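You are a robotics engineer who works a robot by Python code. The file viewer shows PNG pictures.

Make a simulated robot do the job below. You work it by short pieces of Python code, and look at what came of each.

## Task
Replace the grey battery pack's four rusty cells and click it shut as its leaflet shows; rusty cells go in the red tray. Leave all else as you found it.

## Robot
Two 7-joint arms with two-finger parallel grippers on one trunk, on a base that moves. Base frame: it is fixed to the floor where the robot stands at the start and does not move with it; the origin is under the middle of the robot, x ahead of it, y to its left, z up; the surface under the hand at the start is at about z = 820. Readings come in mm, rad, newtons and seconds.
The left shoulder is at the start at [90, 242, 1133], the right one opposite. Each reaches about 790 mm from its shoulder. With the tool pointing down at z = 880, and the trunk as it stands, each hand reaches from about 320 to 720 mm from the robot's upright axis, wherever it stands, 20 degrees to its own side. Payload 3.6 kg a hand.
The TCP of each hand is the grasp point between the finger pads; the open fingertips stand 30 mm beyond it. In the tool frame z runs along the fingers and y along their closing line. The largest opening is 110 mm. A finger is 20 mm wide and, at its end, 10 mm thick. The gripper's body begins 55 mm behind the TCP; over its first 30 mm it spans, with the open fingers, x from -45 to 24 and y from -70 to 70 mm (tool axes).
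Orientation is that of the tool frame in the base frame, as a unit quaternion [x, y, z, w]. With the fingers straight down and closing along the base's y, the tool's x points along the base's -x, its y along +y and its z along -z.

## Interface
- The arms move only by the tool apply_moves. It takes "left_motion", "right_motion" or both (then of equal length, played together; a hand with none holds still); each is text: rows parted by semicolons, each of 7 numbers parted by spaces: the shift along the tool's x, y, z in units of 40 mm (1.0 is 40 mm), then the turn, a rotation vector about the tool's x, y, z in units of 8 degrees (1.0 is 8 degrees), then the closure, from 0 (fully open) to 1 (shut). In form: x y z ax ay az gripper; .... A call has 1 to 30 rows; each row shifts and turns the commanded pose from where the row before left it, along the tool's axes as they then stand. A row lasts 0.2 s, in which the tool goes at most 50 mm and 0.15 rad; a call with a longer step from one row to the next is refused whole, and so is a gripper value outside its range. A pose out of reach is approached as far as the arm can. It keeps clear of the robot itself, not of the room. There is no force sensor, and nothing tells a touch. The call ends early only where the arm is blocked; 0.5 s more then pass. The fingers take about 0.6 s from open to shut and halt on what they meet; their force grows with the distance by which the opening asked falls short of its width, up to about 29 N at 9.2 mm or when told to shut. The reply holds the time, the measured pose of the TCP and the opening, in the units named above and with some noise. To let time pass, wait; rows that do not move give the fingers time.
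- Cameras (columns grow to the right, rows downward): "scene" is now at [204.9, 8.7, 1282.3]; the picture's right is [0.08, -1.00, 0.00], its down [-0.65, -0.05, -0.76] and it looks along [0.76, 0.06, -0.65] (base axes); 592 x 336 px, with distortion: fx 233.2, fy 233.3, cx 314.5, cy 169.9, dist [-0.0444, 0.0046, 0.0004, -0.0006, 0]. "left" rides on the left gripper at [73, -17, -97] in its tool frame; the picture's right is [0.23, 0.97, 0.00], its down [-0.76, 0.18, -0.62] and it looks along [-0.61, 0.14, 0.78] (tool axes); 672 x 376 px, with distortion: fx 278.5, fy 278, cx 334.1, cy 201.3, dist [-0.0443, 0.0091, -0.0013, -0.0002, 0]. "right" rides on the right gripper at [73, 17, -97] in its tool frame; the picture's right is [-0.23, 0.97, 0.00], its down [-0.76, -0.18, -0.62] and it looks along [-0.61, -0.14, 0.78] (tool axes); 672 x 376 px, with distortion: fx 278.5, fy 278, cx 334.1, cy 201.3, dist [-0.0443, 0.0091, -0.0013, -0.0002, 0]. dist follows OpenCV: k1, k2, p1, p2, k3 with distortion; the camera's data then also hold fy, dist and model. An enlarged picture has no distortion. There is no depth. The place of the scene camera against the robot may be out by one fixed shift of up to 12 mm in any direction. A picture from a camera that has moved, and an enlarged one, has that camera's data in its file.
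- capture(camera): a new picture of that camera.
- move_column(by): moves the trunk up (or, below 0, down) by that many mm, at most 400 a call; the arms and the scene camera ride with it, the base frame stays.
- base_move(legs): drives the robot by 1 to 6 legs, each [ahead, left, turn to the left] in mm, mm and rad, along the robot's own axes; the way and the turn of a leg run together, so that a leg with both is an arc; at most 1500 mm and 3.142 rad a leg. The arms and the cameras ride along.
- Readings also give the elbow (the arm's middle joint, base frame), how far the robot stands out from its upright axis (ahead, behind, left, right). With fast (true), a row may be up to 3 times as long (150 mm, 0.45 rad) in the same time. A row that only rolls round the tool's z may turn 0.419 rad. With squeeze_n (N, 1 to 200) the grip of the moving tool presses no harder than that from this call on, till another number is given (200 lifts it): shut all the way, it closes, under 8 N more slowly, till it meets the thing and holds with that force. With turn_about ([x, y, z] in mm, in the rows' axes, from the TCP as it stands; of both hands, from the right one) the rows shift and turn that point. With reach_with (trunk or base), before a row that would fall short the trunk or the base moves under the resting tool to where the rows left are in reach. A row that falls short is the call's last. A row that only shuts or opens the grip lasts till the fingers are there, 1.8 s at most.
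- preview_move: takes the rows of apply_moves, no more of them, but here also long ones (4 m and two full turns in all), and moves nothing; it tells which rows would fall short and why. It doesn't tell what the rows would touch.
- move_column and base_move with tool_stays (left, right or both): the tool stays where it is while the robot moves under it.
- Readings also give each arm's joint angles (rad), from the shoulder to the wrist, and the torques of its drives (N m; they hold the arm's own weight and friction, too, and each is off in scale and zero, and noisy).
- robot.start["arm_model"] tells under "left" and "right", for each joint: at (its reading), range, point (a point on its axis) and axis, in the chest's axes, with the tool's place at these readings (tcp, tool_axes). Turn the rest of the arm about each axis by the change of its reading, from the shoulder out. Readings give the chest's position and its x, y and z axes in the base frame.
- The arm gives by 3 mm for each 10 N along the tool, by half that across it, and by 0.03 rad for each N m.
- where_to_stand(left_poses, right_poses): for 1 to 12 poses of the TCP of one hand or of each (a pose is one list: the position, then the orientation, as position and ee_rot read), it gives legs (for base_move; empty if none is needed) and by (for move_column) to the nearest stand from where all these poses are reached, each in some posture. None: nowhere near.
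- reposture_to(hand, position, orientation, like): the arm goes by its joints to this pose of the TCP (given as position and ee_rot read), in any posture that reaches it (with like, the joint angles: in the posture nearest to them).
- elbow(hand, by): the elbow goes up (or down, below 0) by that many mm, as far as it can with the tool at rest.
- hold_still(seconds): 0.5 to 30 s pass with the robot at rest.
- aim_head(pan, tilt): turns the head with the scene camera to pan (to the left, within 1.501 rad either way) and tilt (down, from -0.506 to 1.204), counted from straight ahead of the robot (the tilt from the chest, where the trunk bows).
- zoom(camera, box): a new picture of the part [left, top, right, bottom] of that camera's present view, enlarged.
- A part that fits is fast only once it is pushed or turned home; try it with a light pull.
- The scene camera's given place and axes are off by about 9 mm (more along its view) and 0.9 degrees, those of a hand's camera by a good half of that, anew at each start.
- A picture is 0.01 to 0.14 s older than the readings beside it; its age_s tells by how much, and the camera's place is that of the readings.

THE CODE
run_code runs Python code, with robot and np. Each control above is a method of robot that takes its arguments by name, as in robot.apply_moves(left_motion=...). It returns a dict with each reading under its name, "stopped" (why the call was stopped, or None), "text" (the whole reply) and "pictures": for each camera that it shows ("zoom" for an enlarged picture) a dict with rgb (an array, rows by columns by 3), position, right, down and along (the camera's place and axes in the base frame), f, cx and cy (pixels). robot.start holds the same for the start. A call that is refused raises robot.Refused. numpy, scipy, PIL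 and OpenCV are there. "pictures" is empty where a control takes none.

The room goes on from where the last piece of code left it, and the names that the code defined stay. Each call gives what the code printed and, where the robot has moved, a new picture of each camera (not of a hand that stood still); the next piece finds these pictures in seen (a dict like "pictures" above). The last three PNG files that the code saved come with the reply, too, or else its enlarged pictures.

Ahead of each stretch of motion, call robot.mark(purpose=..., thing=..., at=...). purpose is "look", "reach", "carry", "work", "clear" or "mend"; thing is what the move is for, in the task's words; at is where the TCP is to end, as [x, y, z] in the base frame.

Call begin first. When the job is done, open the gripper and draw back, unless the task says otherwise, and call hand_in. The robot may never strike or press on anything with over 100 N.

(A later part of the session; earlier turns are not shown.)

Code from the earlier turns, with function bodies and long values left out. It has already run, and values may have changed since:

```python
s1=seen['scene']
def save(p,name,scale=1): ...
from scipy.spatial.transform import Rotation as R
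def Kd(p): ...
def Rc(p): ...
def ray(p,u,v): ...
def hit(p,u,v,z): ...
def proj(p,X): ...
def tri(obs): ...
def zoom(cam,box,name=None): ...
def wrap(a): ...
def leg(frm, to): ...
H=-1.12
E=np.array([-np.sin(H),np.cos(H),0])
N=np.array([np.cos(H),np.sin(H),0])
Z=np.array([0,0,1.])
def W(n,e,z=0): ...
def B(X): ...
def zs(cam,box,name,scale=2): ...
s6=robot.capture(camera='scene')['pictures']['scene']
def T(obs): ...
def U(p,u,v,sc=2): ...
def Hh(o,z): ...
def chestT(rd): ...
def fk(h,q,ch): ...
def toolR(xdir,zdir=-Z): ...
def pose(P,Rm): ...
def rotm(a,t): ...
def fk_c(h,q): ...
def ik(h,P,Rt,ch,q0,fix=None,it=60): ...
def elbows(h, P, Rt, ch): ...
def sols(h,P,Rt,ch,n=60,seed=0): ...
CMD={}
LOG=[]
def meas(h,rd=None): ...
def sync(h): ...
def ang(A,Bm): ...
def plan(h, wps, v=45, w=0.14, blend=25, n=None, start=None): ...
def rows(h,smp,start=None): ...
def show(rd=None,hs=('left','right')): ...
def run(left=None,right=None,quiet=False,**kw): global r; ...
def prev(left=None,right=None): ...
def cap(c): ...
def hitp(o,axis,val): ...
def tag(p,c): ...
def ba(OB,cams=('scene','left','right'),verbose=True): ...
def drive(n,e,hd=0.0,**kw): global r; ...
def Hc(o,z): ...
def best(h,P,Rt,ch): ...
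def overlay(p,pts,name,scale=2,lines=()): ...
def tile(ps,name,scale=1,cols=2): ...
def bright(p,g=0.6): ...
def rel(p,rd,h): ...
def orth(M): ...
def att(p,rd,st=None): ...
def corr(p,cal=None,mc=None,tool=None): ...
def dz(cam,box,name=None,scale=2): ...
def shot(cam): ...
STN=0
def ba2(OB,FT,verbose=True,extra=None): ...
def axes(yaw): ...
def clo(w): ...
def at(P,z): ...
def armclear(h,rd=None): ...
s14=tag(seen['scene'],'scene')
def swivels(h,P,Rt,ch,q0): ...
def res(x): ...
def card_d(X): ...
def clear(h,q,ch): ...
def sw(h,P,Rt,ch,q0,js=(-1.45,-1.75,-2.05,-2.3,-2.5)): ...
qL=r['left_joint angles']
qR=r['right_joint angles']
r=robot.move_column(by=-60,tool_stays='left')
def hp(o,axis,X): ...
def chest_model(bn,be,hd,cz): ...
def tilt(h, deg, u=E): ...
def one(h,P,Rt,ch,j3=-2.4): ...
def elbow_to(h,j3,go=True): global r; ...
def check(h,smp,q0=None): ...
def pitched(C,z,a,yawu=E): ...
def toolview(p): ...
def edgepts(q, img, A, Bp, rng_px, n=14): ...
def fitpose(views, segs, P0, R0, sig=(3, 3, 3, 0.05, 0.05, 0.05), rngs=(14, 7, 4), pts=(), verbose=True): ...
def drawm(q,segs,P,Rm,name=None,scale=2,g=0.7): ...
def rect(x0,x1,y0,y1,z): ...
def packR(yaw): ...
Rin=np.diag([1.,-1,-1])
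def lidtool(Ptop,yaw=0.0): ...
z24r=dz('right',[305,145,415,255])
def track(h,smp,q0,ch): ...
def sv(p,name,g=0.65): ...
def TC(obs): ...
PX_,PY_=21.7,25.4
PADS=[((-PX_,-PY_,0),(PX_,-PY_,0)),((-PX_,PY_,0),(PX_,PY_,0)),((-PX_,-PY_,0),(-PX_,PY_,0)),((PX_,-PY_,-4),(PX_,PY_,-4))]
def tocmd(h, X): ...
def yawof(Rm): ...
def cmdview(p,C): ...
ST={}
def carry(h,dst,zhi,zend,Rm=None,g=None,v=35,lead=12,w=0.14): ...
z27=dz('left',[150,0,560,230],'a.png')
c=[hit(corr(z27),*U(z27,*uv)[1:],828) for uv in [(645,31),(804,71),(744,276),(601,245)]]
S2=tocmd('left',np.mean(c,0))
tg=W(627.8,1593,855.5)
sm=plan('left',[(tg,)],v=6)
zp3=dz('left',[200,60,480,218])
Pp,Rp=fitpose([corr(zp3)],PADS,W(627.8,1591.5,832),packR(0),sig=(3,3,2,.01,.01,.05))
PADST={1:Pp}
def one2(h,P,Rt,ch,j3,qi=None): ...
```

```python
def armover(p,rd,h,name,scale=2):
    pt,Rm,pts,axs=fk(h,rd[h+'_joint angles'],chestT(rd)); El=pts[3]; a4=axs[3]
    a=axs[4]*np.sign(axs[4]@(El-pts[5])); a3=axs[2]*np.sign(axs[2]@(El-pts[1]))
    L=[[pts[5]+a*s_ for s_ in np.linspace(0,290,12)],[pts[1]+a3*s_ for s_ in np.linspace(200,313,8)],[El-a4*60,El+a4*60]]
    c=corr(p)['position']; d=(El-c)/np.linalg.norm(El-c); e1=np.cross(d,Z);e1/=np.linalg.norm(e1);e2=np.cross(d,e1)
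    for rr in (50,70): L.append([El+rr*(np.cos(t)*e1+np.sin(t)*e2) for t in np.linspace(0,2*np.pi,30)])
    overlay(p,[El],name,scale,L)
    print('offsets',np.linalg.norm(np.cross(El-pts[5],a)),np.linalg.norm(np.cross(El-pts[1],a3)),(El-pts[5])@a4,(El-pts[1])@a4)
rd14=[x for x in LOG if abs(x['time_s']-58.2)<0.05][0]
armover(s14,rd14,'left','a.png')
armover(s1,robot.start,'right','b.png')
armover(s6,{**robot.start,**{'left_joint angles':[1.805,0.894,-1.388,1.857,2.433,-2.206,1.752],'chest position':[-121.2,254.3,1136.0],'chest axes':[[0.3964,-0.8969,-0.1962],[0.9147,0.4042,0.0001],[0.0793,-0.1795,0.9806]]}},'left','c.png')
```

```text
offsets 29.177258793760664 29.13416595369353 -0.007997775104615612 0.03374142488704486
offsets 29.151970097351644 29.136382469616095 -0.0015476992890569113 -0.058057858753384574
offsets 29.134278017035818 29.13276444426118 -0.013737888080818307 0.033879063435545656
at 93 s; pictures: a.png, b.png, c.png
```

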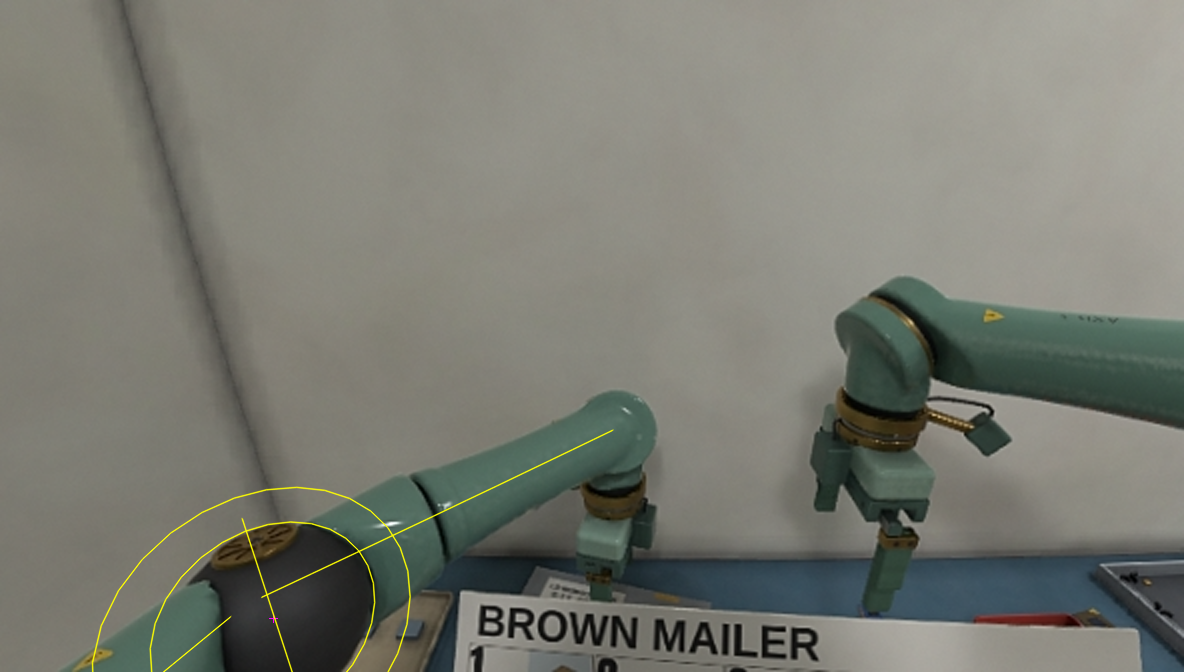

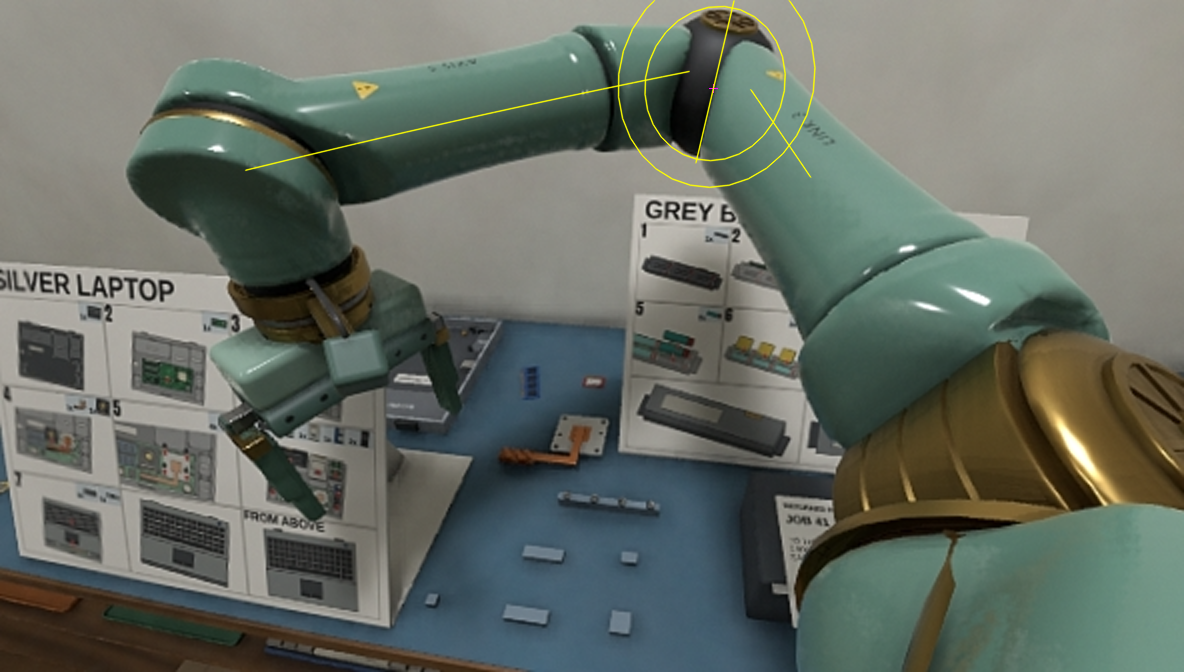

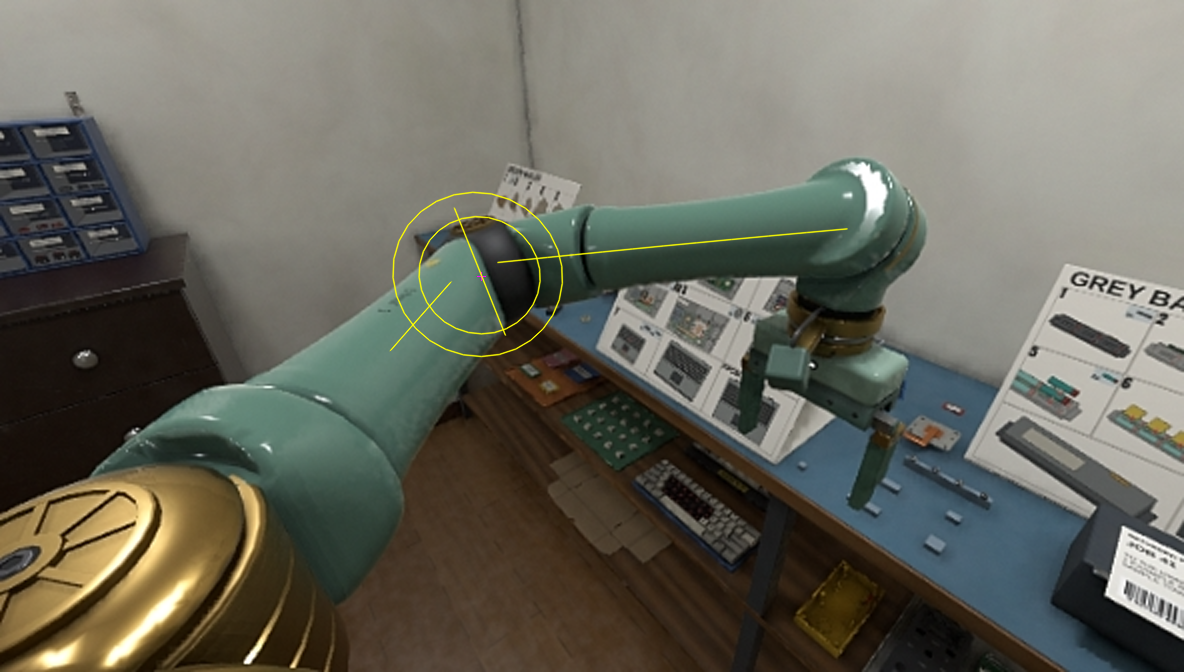

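```python
def drive(n,e,hd=0.0,**kw):
    global r,STN
    p0=r['robot x, y, heading']; t=W(n,e)
    r=robot.base_move(legs=[leg(p0,[t[0],t[1],H+hd])],**kw); LOG.append(r); STN+=1
    p1=r['robot x, y, heading']; Rz=rotm(Z,p1[2]-p0[2])
    for h in ['left','right']:
        if kw.get('tool_stays') in (h,'both'): continue
        P,Rm=CMD[h]; CMD[h]=(Rz@(P-[p0[0],p0[1],0])+[p1[0],p1[1],0],Rz@Rm)
    show(); print(r['stands out'])
robot.mark(purpose="clear", thing="left yellow pad", at=list(W(622,1580,905)))
run(left=plan('left',[(at(tg,885),),(W(622,1580,905),)],v=24,blend=12),quiet=True)
robot.mark(purpose="reach", thing="middle yellow pad", at=list(W(596,1332,869)))
drive(35,1255)
PADM=W(595.7,1332.6)
sm=plan('left',[(at(PADM,903),toolR(E),clo(63))],v=32); qe=check('left',sm); check('left',plan('left',[(at(PADM,869),)],v=12,start=sm[-1][:2]),qe)
```

```text
t 95.5 stopped None base [  35.61 1252.4 ] 0.011 chest [ 119.36 1253.75 1105.4 ]
  left [ 621.38 1502.03  903.5 ] err [ 2.14 -4.15 -1.5 ] 0.007 w 61.4 el [ 394.54 1662.04 1174.  ] q [ 2.15  0.63 -2.15  1.48  2.33 -1.48 -0.43] tq [15.29 -1.43  7.43 -1.37  0.04 -0.07 -0.11]
  right [ 595.62 1053.33  984.2 ] err [-2.93 -2.52 -0.8 ] 0.009 w 44.1 el [ 382.69  871.87 1241.9 ] q [ 2.39  0.54 -2.22  1.58 -1.5   1.54  1.91] tq [17.67 -2.17  6.44 -1.52 -0.08  0.07 -0.05]
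[642.0, 294.0, 485.0, 461.0]
left rows 7 min card gap 50 at row 6 max elbow e 1657 end elbow [ 432.93 1552.23 1185.62] end q [ 2.14  0.26 -2.1   1.46  2.37 -1.41 -0.14] min lim 0.42
left rows 4 min card gap 35 at row 3 max elbow e 1552 end elbow [ 438.53 1549.35 1166.12] end q [ 2.07  0.25 -2.12  1.45  2.3  -1.35 -0.14] min lim 0.44
at 95 s; pictures: scene, right, left
```

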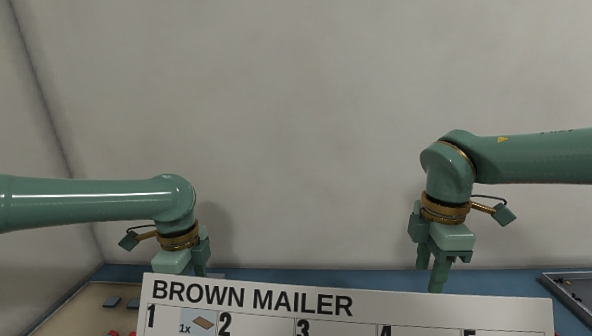

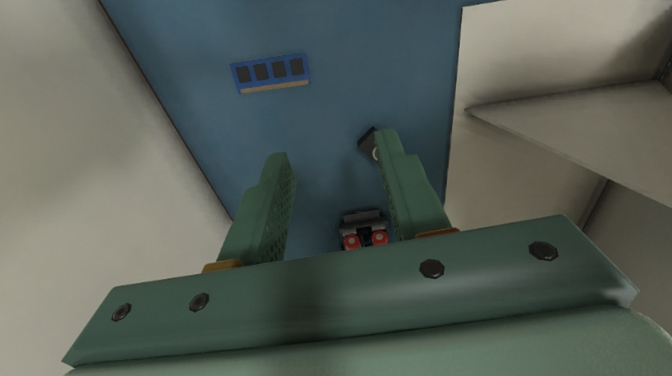

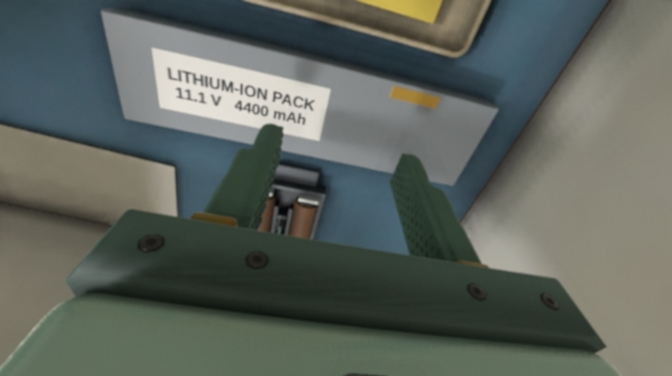

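```python
def relax(h,k=0.35):
    P,Rm=CMD[h]; Pm,Rr=meas(h); w_=R.from_matrix(Rr@Rm.T).as_rotvec()
    CMD[h]=(P+k*(Pm-P),R.from_rotvec(w_*k*0.5).as_matrix()@Rm)
def cv_(p): return corr(p,tool=p.get('cmd',CMD[p['cam']]))
def dz(cam,box,name=None,scale=2):
    p=att(tag(zoom(cam,box),cam),r,STN)
    if cam!='scene': p['cmd']=CMD[cam]
    if name: save(p,name,scale)
    return p
def Hk(o,z): return B(hit(cv_(o[0]),o[1],o[2],z))
relax('left',0.7);relax('right',0.7)
zlid=dz('left',[80,0,520,247])
sm=plan('left',[(at(PADM,903),toolR(E),clo(63))],v=32)
run(left=sm); relax('left'); print(armclear('left'))
zp=dz('left',[200,60,480,218])
Pp,Rp=fitpose([cv_(zp)],PADS,at(PADM,845),packR(0),sig=(3,3,.7,.01,.01,.05)); print(B(Pp),np.degrees(yawof(Rp)))
drawm(cv_(zp),PADS,Pp,Rp,'a.png')
z28a=dz('left',[240,0,460,124]); sv(z28a,'b.png'); z28b=dz('left',[215,140,425,258]); sv(z28b,'c.png')
```

```text
t 97.2 stopped None base [  35.65 1252.71] 0.011 chest [ 119.44 1254.6  1105.2 ]
  left [ 593.31 1333.63  900.  ] err [-2.39  1.03 -3.  ] 0.005 w 62.4 el [ 436.68 1556.77 1185.  ] q [ 2.13  0.27 -2.09  1.47  2.37 -1.42 -0.13] tq [15.38  1.52  7.17 -1.58 -0.03  0.06 -0.18]
48
fit n 56 med 0.09 dx [-1.14 -0.29  1.74] deg [-0.03  1.11 -0.  ]
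[ 595.99 1331.46  846.74] 0.005196660015355579
at 97 s; pictures: scene, left, a.png, b.png, c.png
```

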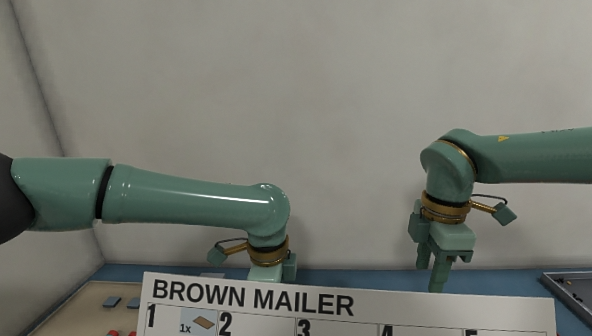

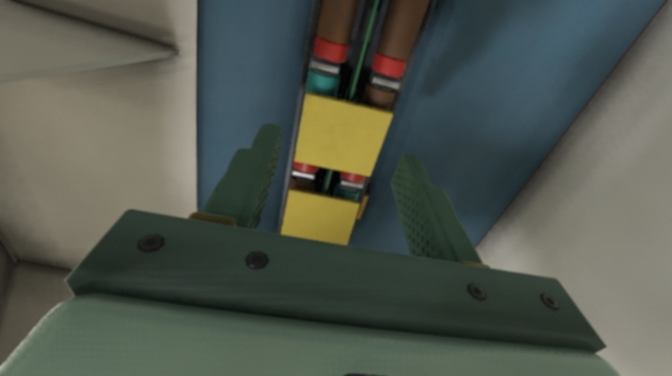

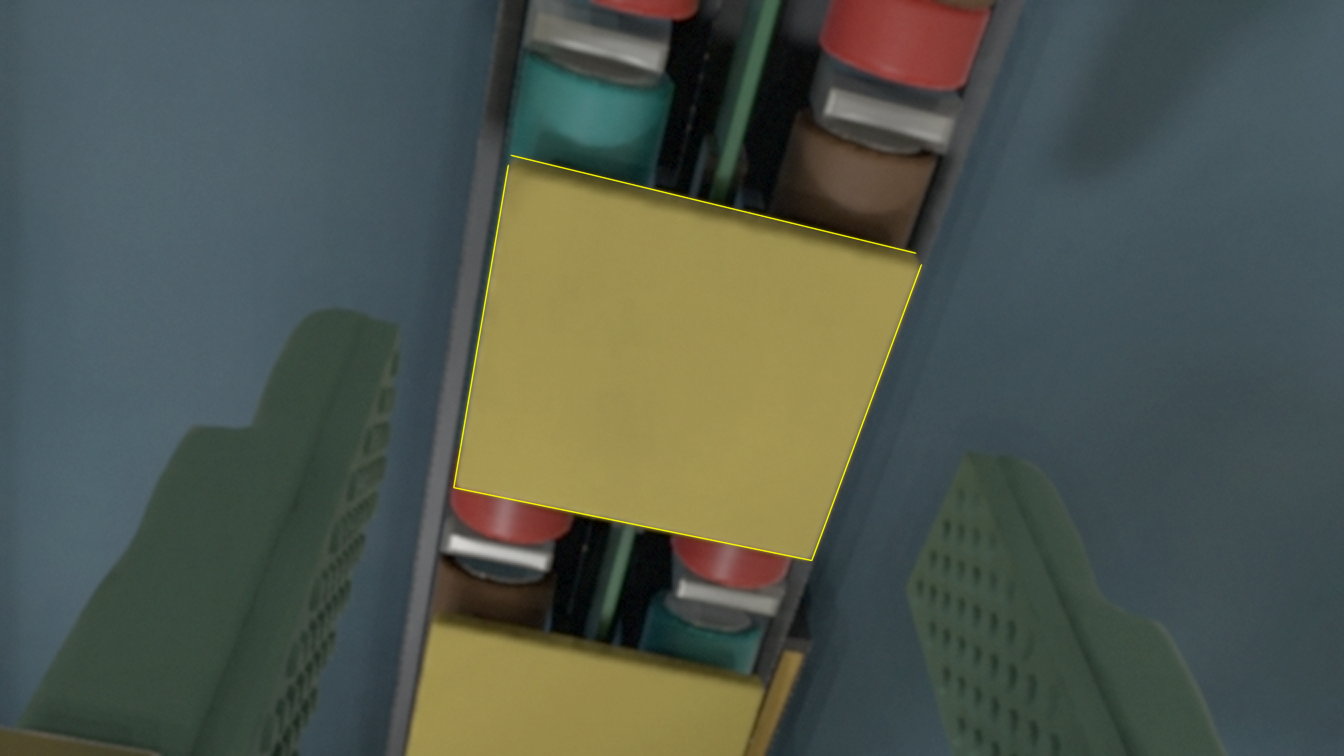

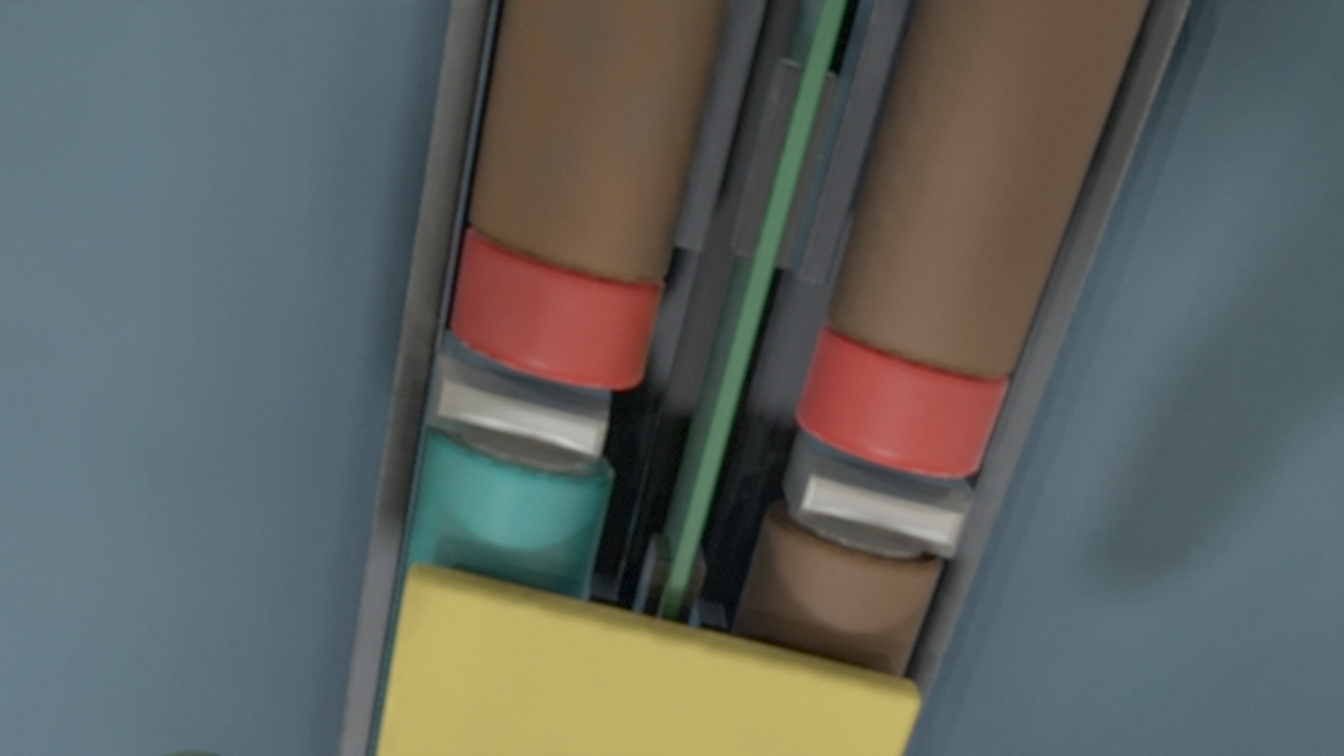

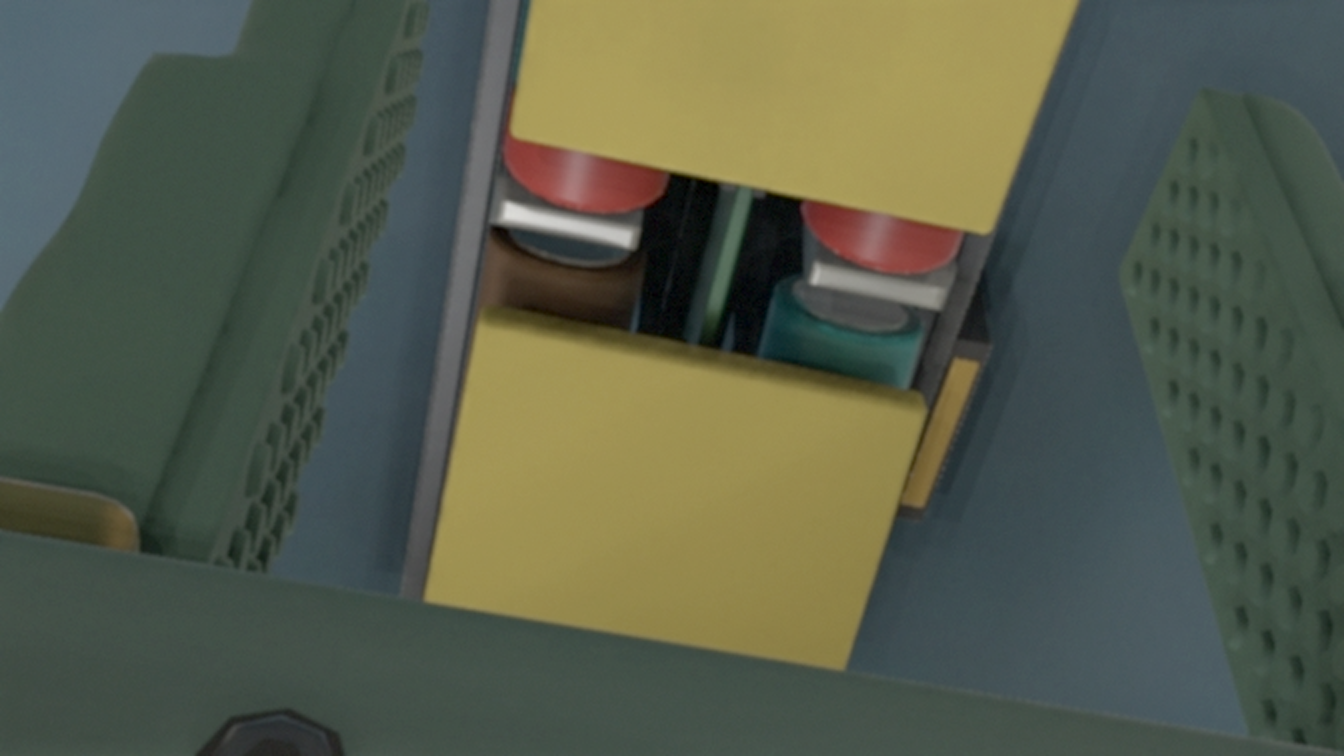

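```python
def padfit(guess,Rg=None,sig=(3,3,.7,.01,.01,.05),name='a.png'):
    zp=dz('left',[200,60,480,218])
    Pp,Rp=fitpose([cv_(zp)],PADS,guess,packR(0) if Rg is None else Rg,sig=sig); print('pad',B(Pp),'yaw',round(np.degrees(yawof(Rp)),2),'pitch',round(np.degrees(np.arcsin(Rp[2,0])),1))
    drawm(cv_(zp),PADS,Pp,Rp,name); return Pp,Rp
def padhand(name='a.png'):
    zp=dz('left',[200,60,480,218])
    Pp,Rp=fitpose([toolview(zp)],PADS,np.array([0,0,23.]),Rin,sig=(3,1,2,.02,.05,.03)); print('in hand',Pp,np.degrees(R.from_matrix(Rin.T@Rp).as_rotvec()))
    drawm(toolview(zp),PADS,Pp,Rp,name); return Pp,Rp
tgt=Pp+Z*23.3
robot.mark(purpose="reach", thing="middle yellow pad", at=list(tgt))
sm=plan('left',[(at(tgt,886),toolR(E)),(tgt,None,clo(58))],v=13,blend=6)
run(left=sm+[(tgt,sm[-1][1],1.0)],squeeze_n=12)
Ph,Rh=padhand()
assert 48<r['left_gripper_width']<53
robot.mark(purpose="carry", thing="middle yellow pad", at=list(at(ST[2],855)))
sm=plan('left',[(at(tgt,885),),(at(tgt,900)+E*40,),(W(627.5,1625,897),),(W(627.5,1648.5,868),)],v=35,blend=15); check('left',sm)
run(left=sm); relax('left'); print(r['stands out'])
z29=dz('left',[150,0,560,230],'b.png')
```

```text
t 99.6 stopped None base [  35.65 1252.71] 0.011 chest [ 119.08 1254.32 1106.8 ]
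  left [ 594.26 1329.17  869.3 ] err [-1.73 -2.29 -0.74] 0.002 w 50.5 el [ 434.43 1551.19 1170.1 ] q [ 2.07  0.24 -2.12  1.45  2.3  -1.35 -0.14] tq [15.37  0.16  7.01 -1.07  0.06  0.17 -0.12]
fit n 54 med 0.23 dx [ 1.53  0.08 -1.76] deg [ 0.3   1.42 -0.03]
in hand [ 1.53 -0.08 24.76] [ 0.3   1.42 -0.03]
left rows 12 min card gap 40 at row 0 max elbow e 1715 end elbow [ 358.05 1714.97 1137.47] end q [ 2.04  0.85 -2.14  1.29  2.27 -1.49 -0.8 ] min lim 0.41
t 102.6 stopped None base [  35.65 1252.71] 0.011 chest [ 117.92 1254.67 1107.9 ]
  left [ 630.48 1646.38  870.3 ] err [ 2.98 -2.12  2.3 ] 0.004 w 50.5 el [ 360.  1711.2 1141.9] q [ 2.04  0.84 -2.13  1.27  2.29 -1.5  -0.8 ] tq [15.31 -1.75  7.1  -0.88 -0.04  0.02 -0.07]
[656.0, 294.0, 530.0, 460.0]
at 103 s; pictures: scene, left, a.png, b.png
```

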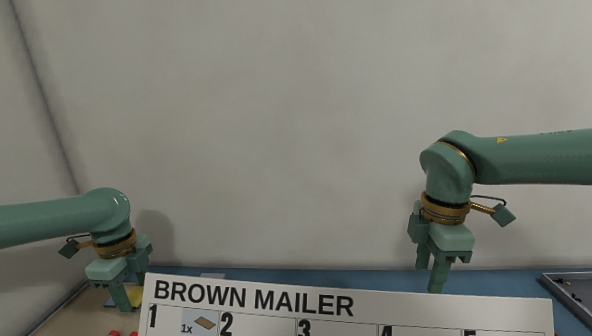

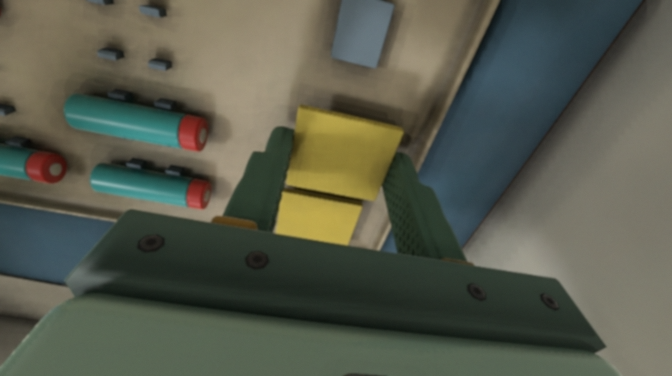

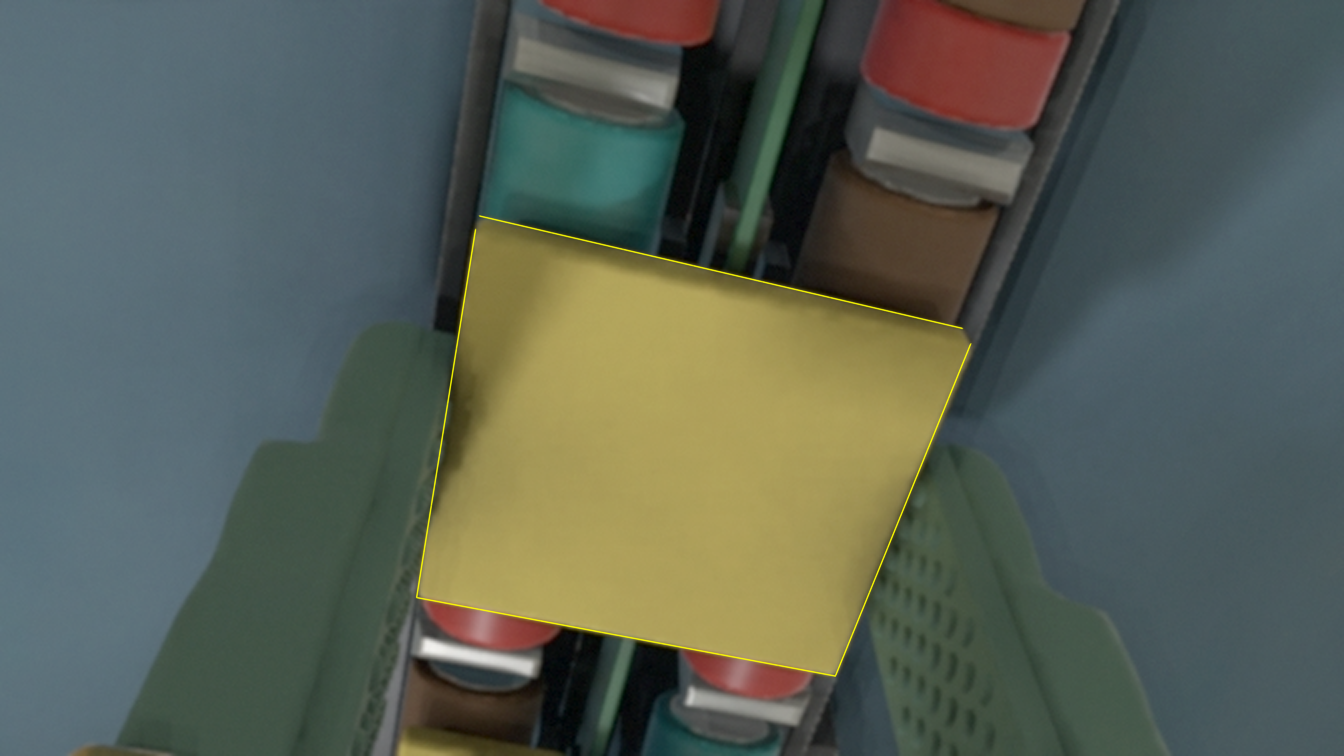

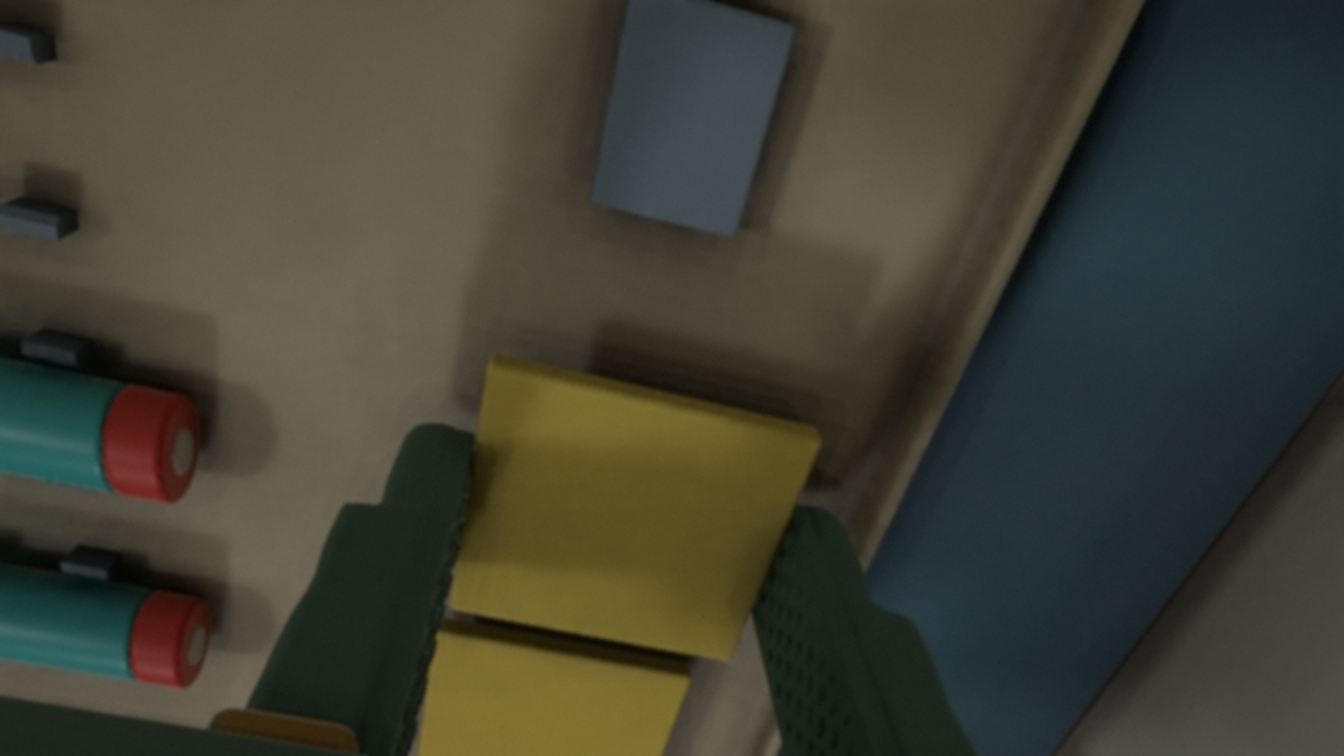

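```python
c=[hit(cv_(z29),*U(z29,*uv)[1:],828) for uv in [(795,23),(735,237),(592,202)]]; S3=(c[0]+c[2])/2; print([B(x) for x in c],B(S3),B(CMD['left'][0]))
tg=at(S3-56.3*E-Ph[0]*E,828+4+Ph[2]+0.2); print(B(tg))
sm=plan('left',[(tg,toolR(E))],v=6)
run(left=sm+[(tg,sm[-1][1],clo(61))])
PADST[2],_=padfit(at(tg,833),sig=(3,3,2,.01,.01,.05))
# tilted pad: first guess from the earlier views
Rg=packR(0)@rotm(np.array([0,1.,0]),np.radians(12))
for uv in [(479,323),(926,408)]: print(Hk(U(z28b,*uv),847),Hk(U(z28b,*uv),849))
X1,e1=tri([(cv_(z28b),*U(z28b,479,323)[1:]),(corr(z24r),*U(z24r,837,556)[1:])]);X2,e2=tri([(cv_(z28b),*U(z28b,926,408)[1:]),(corr(z24r),*U(z24r,545,603)[1:])]); print(B(X1),e1,B(X2),e2)
for uv in [(493,447),(818,394)]:
    o,w_=ray(corr(z24r),*U(z24r,*uv)[1:]); Xs=[o+w_*(zz-o[2])/w_[2] for zz in np.arange(845,865,2.)]; Xr=X2 if uv[0]<500 else X1
    print([(round(x[2]),round(x@E,1),round(float(np.linalg.norm(x-Xr)),1)) for x in Xs])
```

```text
[array([ 634.26, 1717.72,  828.  ]), array([ 634.95, 1691.64,  828.  ]), array([ 613.4 , 1691.29,  828.  ])] [ 623.83 1704.51  828.  ] [ 628.54 1647.76  868.8 ]
[ 623.83 1646.67  856.96]
t 103.7 stopped None base [  35.65 1252.71] 0.011 chest [ 118.27 1254.72 1107.9 ]
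  left [ 624.17 1646.88  857.7 ] err [0.34 0.21 0.74] 0.006 w 61.4 el [ 352.82 1716.79 1137.5 ] q [ 2.02  0.86 -2.13  1.31  2.24 -1.46 -0.79] tq [14.14 -1.49  7.58 -1.22  0.09 -0.08 -0.13]
fit n 56 med 0.27 dx [ 0.8  -0.88  0.41] deg [ 0.78  1.82 -0.18]
pad [ 624.71 1647.48  833.41] yaw 0.17 pitch -1.8
[ 570.96 1286.1   847.  ] [ 571.01 1287.61  849.  ]
[ 621.49 1285.93  847.  ] [ 620.89 1287.44  849.  ]
[ 570.41 1287.01  848.24] [0.6, 0.6] [ 620.41 1286.66  847.86] [0.8, 0.8]
[(845, np.float64(1253.1), 33.7), (847, np.float64(1251.5), 35.2), (849, np.float64(1249.9), 36.8), (851, np.float64(1248.2), 38.6), (853, np.float64(1246.6), 40.4), (855, np.float64(1245.0), 42.3), (857, np.float64(1243.4), 44.2), (859, np.float64(1241.8), 46.3), (861, np.float64(1240.2), 48.4), (863, np.float64(1238.6), 50.5)]
[(845, np.float64(1254.6), 32.6), (847, np.float64(1253.0), 34.1), (849, np.float64(1251.4), 35.7), (851, np.float64(1249.8), 37.4), (853, np.float64(1248.1), 39.2), (855, np.float64(1246.5), 41.1), (857, np.float64(1244.9), 43.0), (859, np.float64(1243.3), 45.1), (861, np.float64(1241.6), 47.2), (863, np.float64(1240.0), 49.3)]
at 104 s; pictures: scene, left, a.png
```

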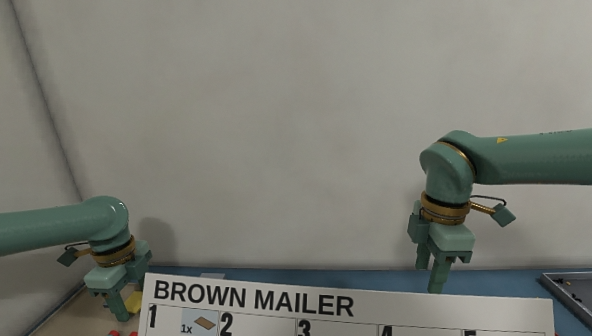

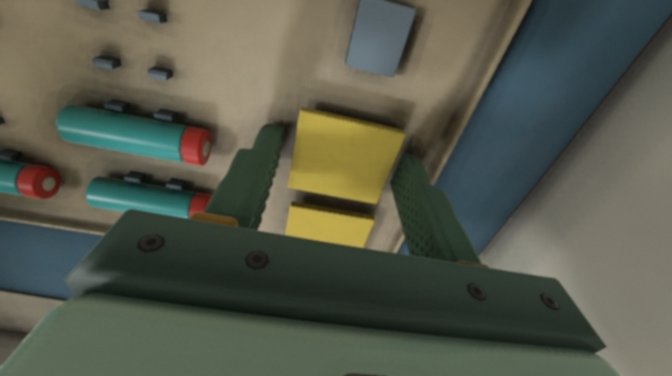

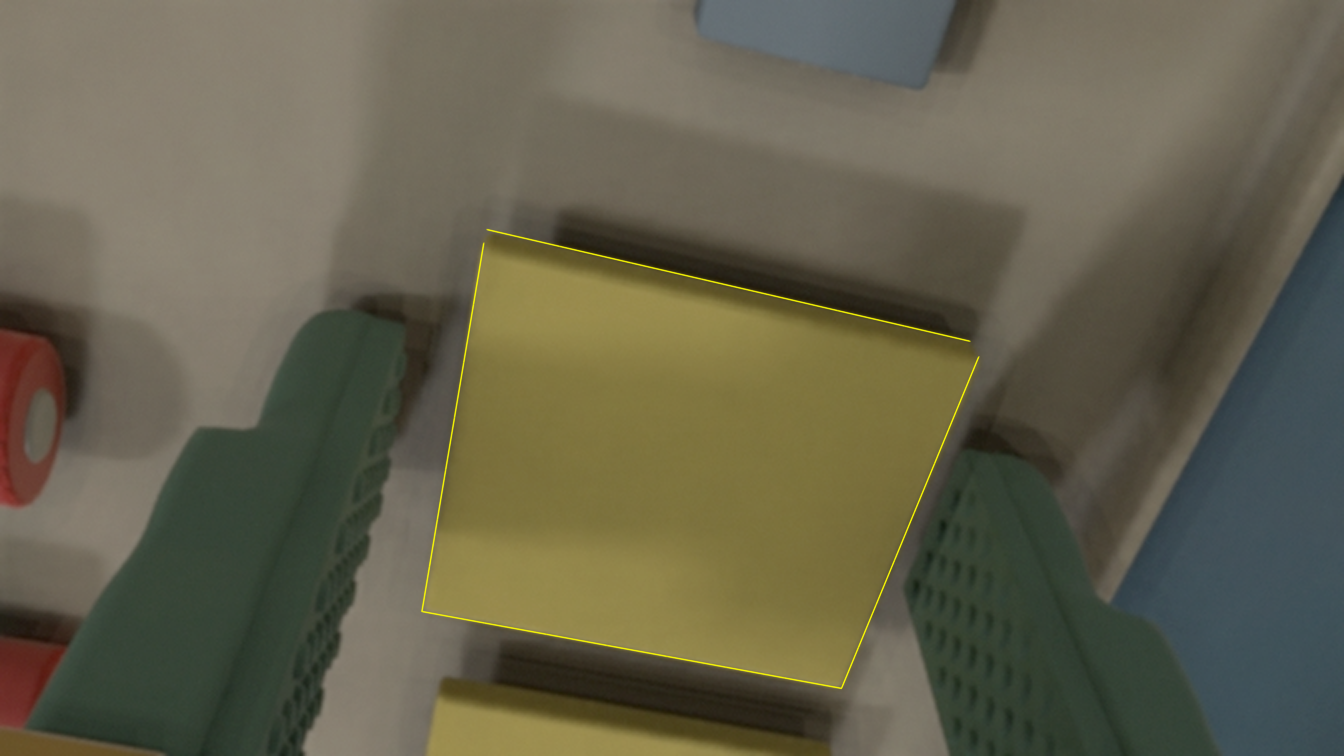

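```python
Rt=tilt('left',12); PR=W(595.5,1265.5,852.5); hv=PR-Rt[:,2]*56
sm=plan('left',[(at(tg,885),),(at(tg,908)-E*40,),(hv+E*30+Z*3,Rt,clo(63)),(hv,)],v=38,blend=15); qe=check('left',sm); check('left',plan('left',[(PR-Rt[:,2]*23,)],v=12,start=sm[-1][:2]),qe)
robot.mark(purpose="reach", thing="right yellow pad", at=list(PR-Rt[:,2]*23))
run(left=sm); relax('left'); print(armclear('left'))
Pp,Rp=padfit(PR,Rt@Rin,sig=(3,3,2,.03,.05,.05))
z30a=dz('left',[230,0,490,146]); sv(z30a,'b.png'); z30b=dz('left',[215,140,425,258]); sv(z30b,'c.png')
```

```text
left rows 12 min card gap 43 at row 11 max elbow e 1718 end elbow [ 437.8  1545.88 1170.03] end q [ 2.07  0.24 -2.01  1.42  2.36 -1.27 -0.2 ] min lim 0.43
left rows 4 min card gap 27 at row 3 max elbow e 1545 end elbow [ 442.78 1537.3  1151.27] end q [ 2.01  0.21 -2.03  1.39  2.3  -1.21 -0.21] min lim 0.51
t 106.6 stopped None base [  35.56 1252.76] 0.011 chest [ 118.91 1253.74 1105.2 ]
  left [ 592.55 1277.9   907.5 ] err [-2.95  0.75  0.22] 0.005 w 62.4 el [ 438.83 1549.5  1175.6 ] q [ 2.09  0.25 -2.02  1.45  2.37 -1.25 -0.2 ] tq [16.18  1.44  7.85 -1.18  0.05  0.2  -0.13]
43
fit n 56 med 0.31 dx [-1.39 -1.18 -2.52] deg [-0.86 -2.12 -0.11]
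pad [ 596.68 1263.62  850.32] yaw 0.09 pitch -9.9
at 107 s; pictures: scene, left, a.png, b.png, c.png
```

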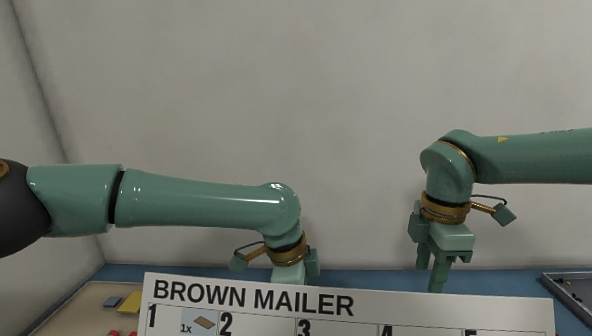

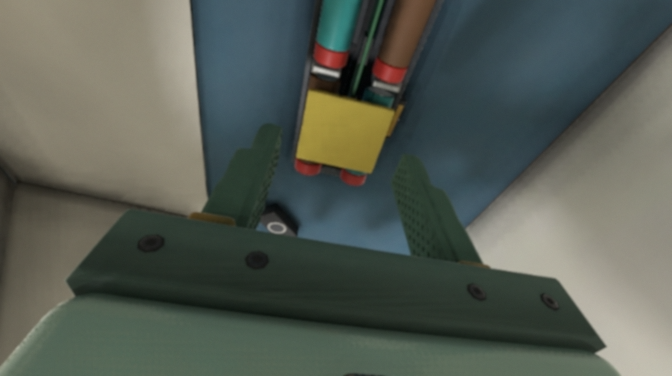

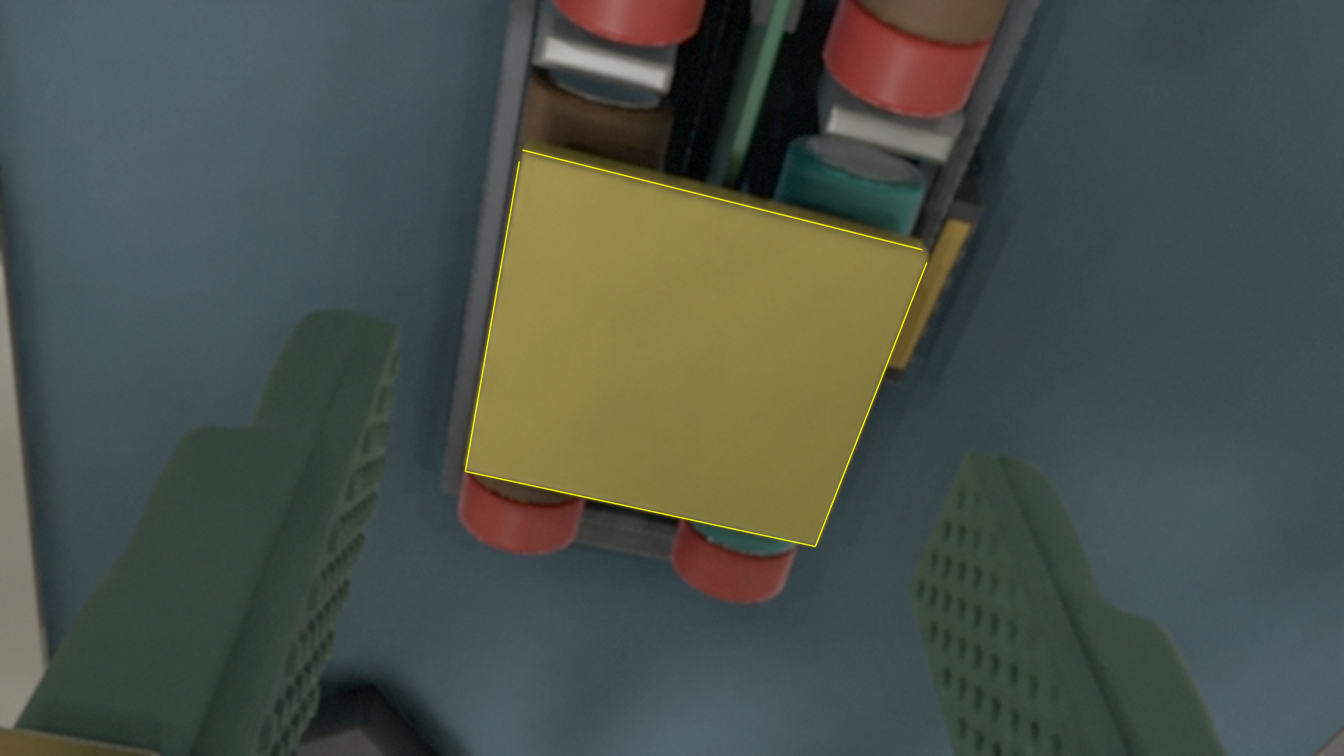

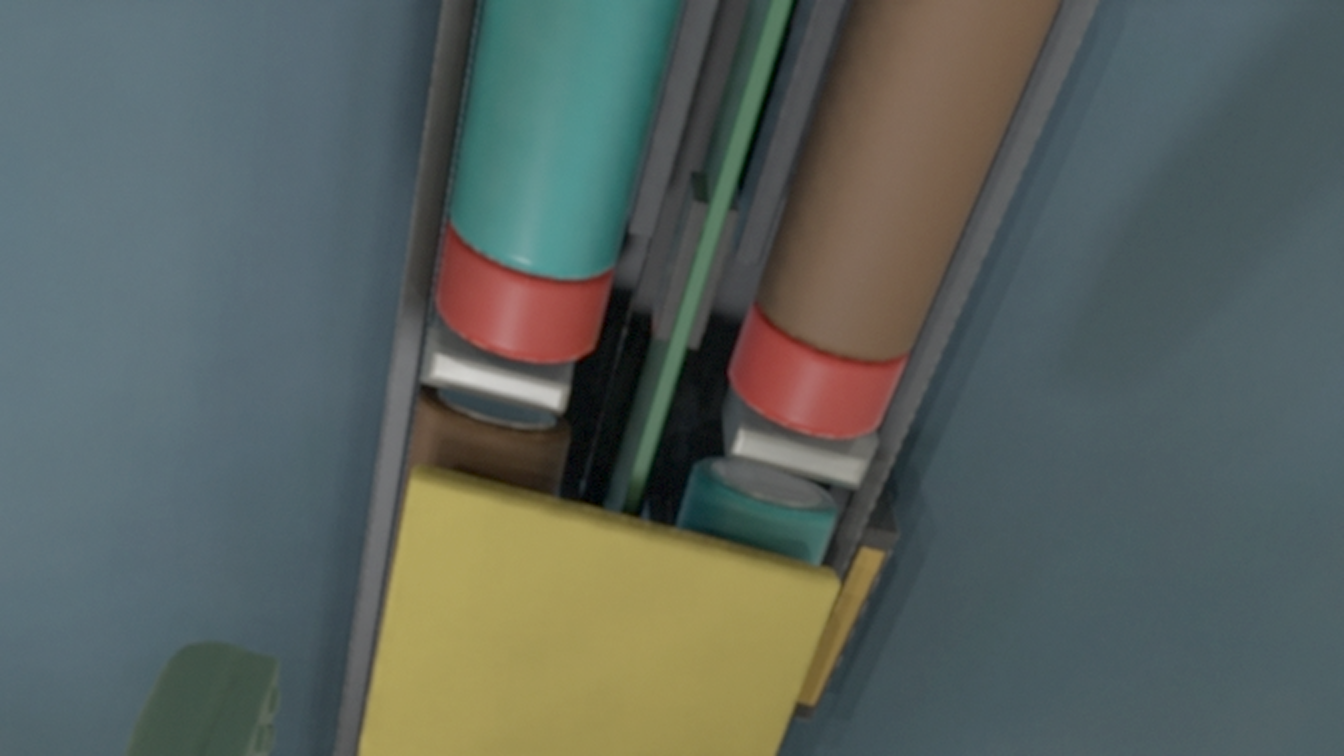

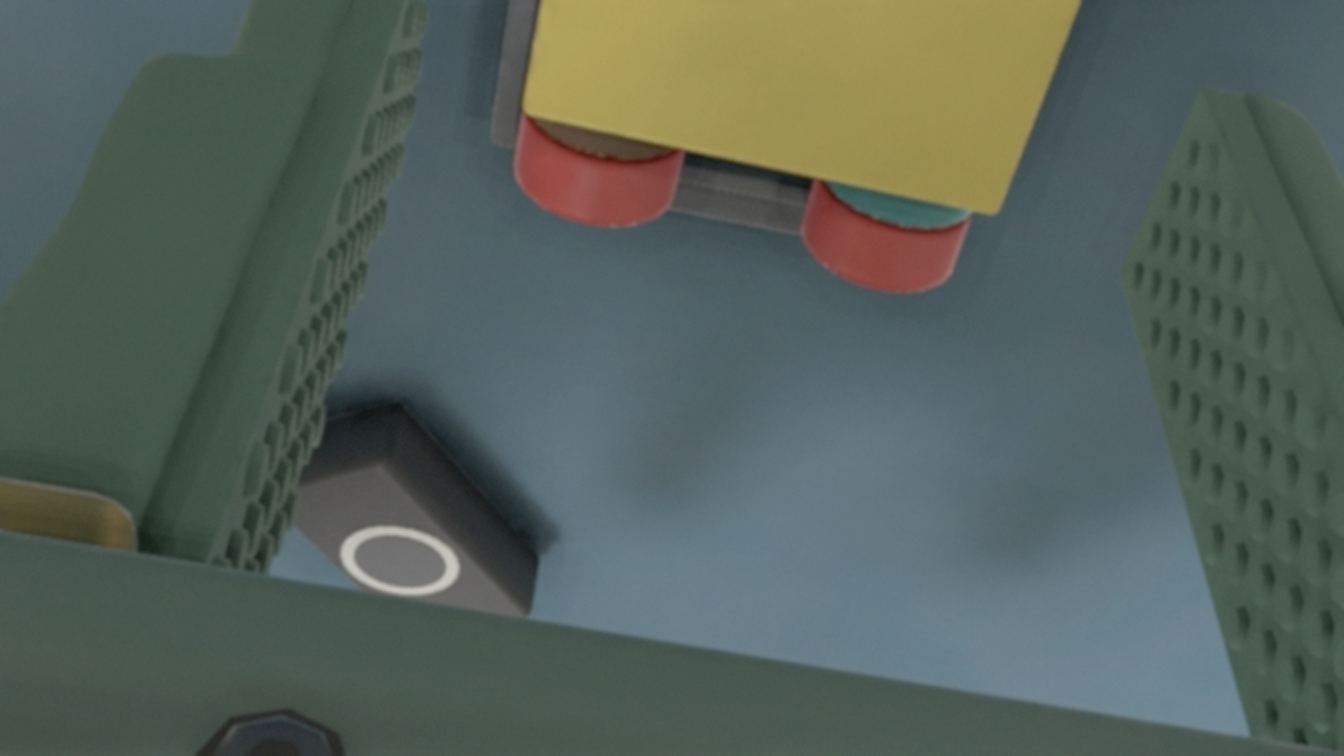

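```python
zp=dz('left',[200,60,480,218])
PT4=PADS[:3]+[((PX_,-PY_,0),(PX_,PY_,0))]
Pp,Rp=fitpose([cv_(zp)],PT4,Pp+Z*3+E*2.5,Rp,sig=(3,3,3,.03,.05,.05),rngs=(4,3)); print(B(Pp),np.degrees(np.arcsin(Rp[2,0])))
drawm(cv_(zp),PT4+PADS,Pp,Rp,'a.png');
```

```text
fit n 56 med 0.14 dx [-0.85  0.04 -2.94] deg [ 0.94  3.41 -0.45]
[ 596.69 1264.78  850.57] -13.284837164996873
at 107 s; pictures: a.png
```

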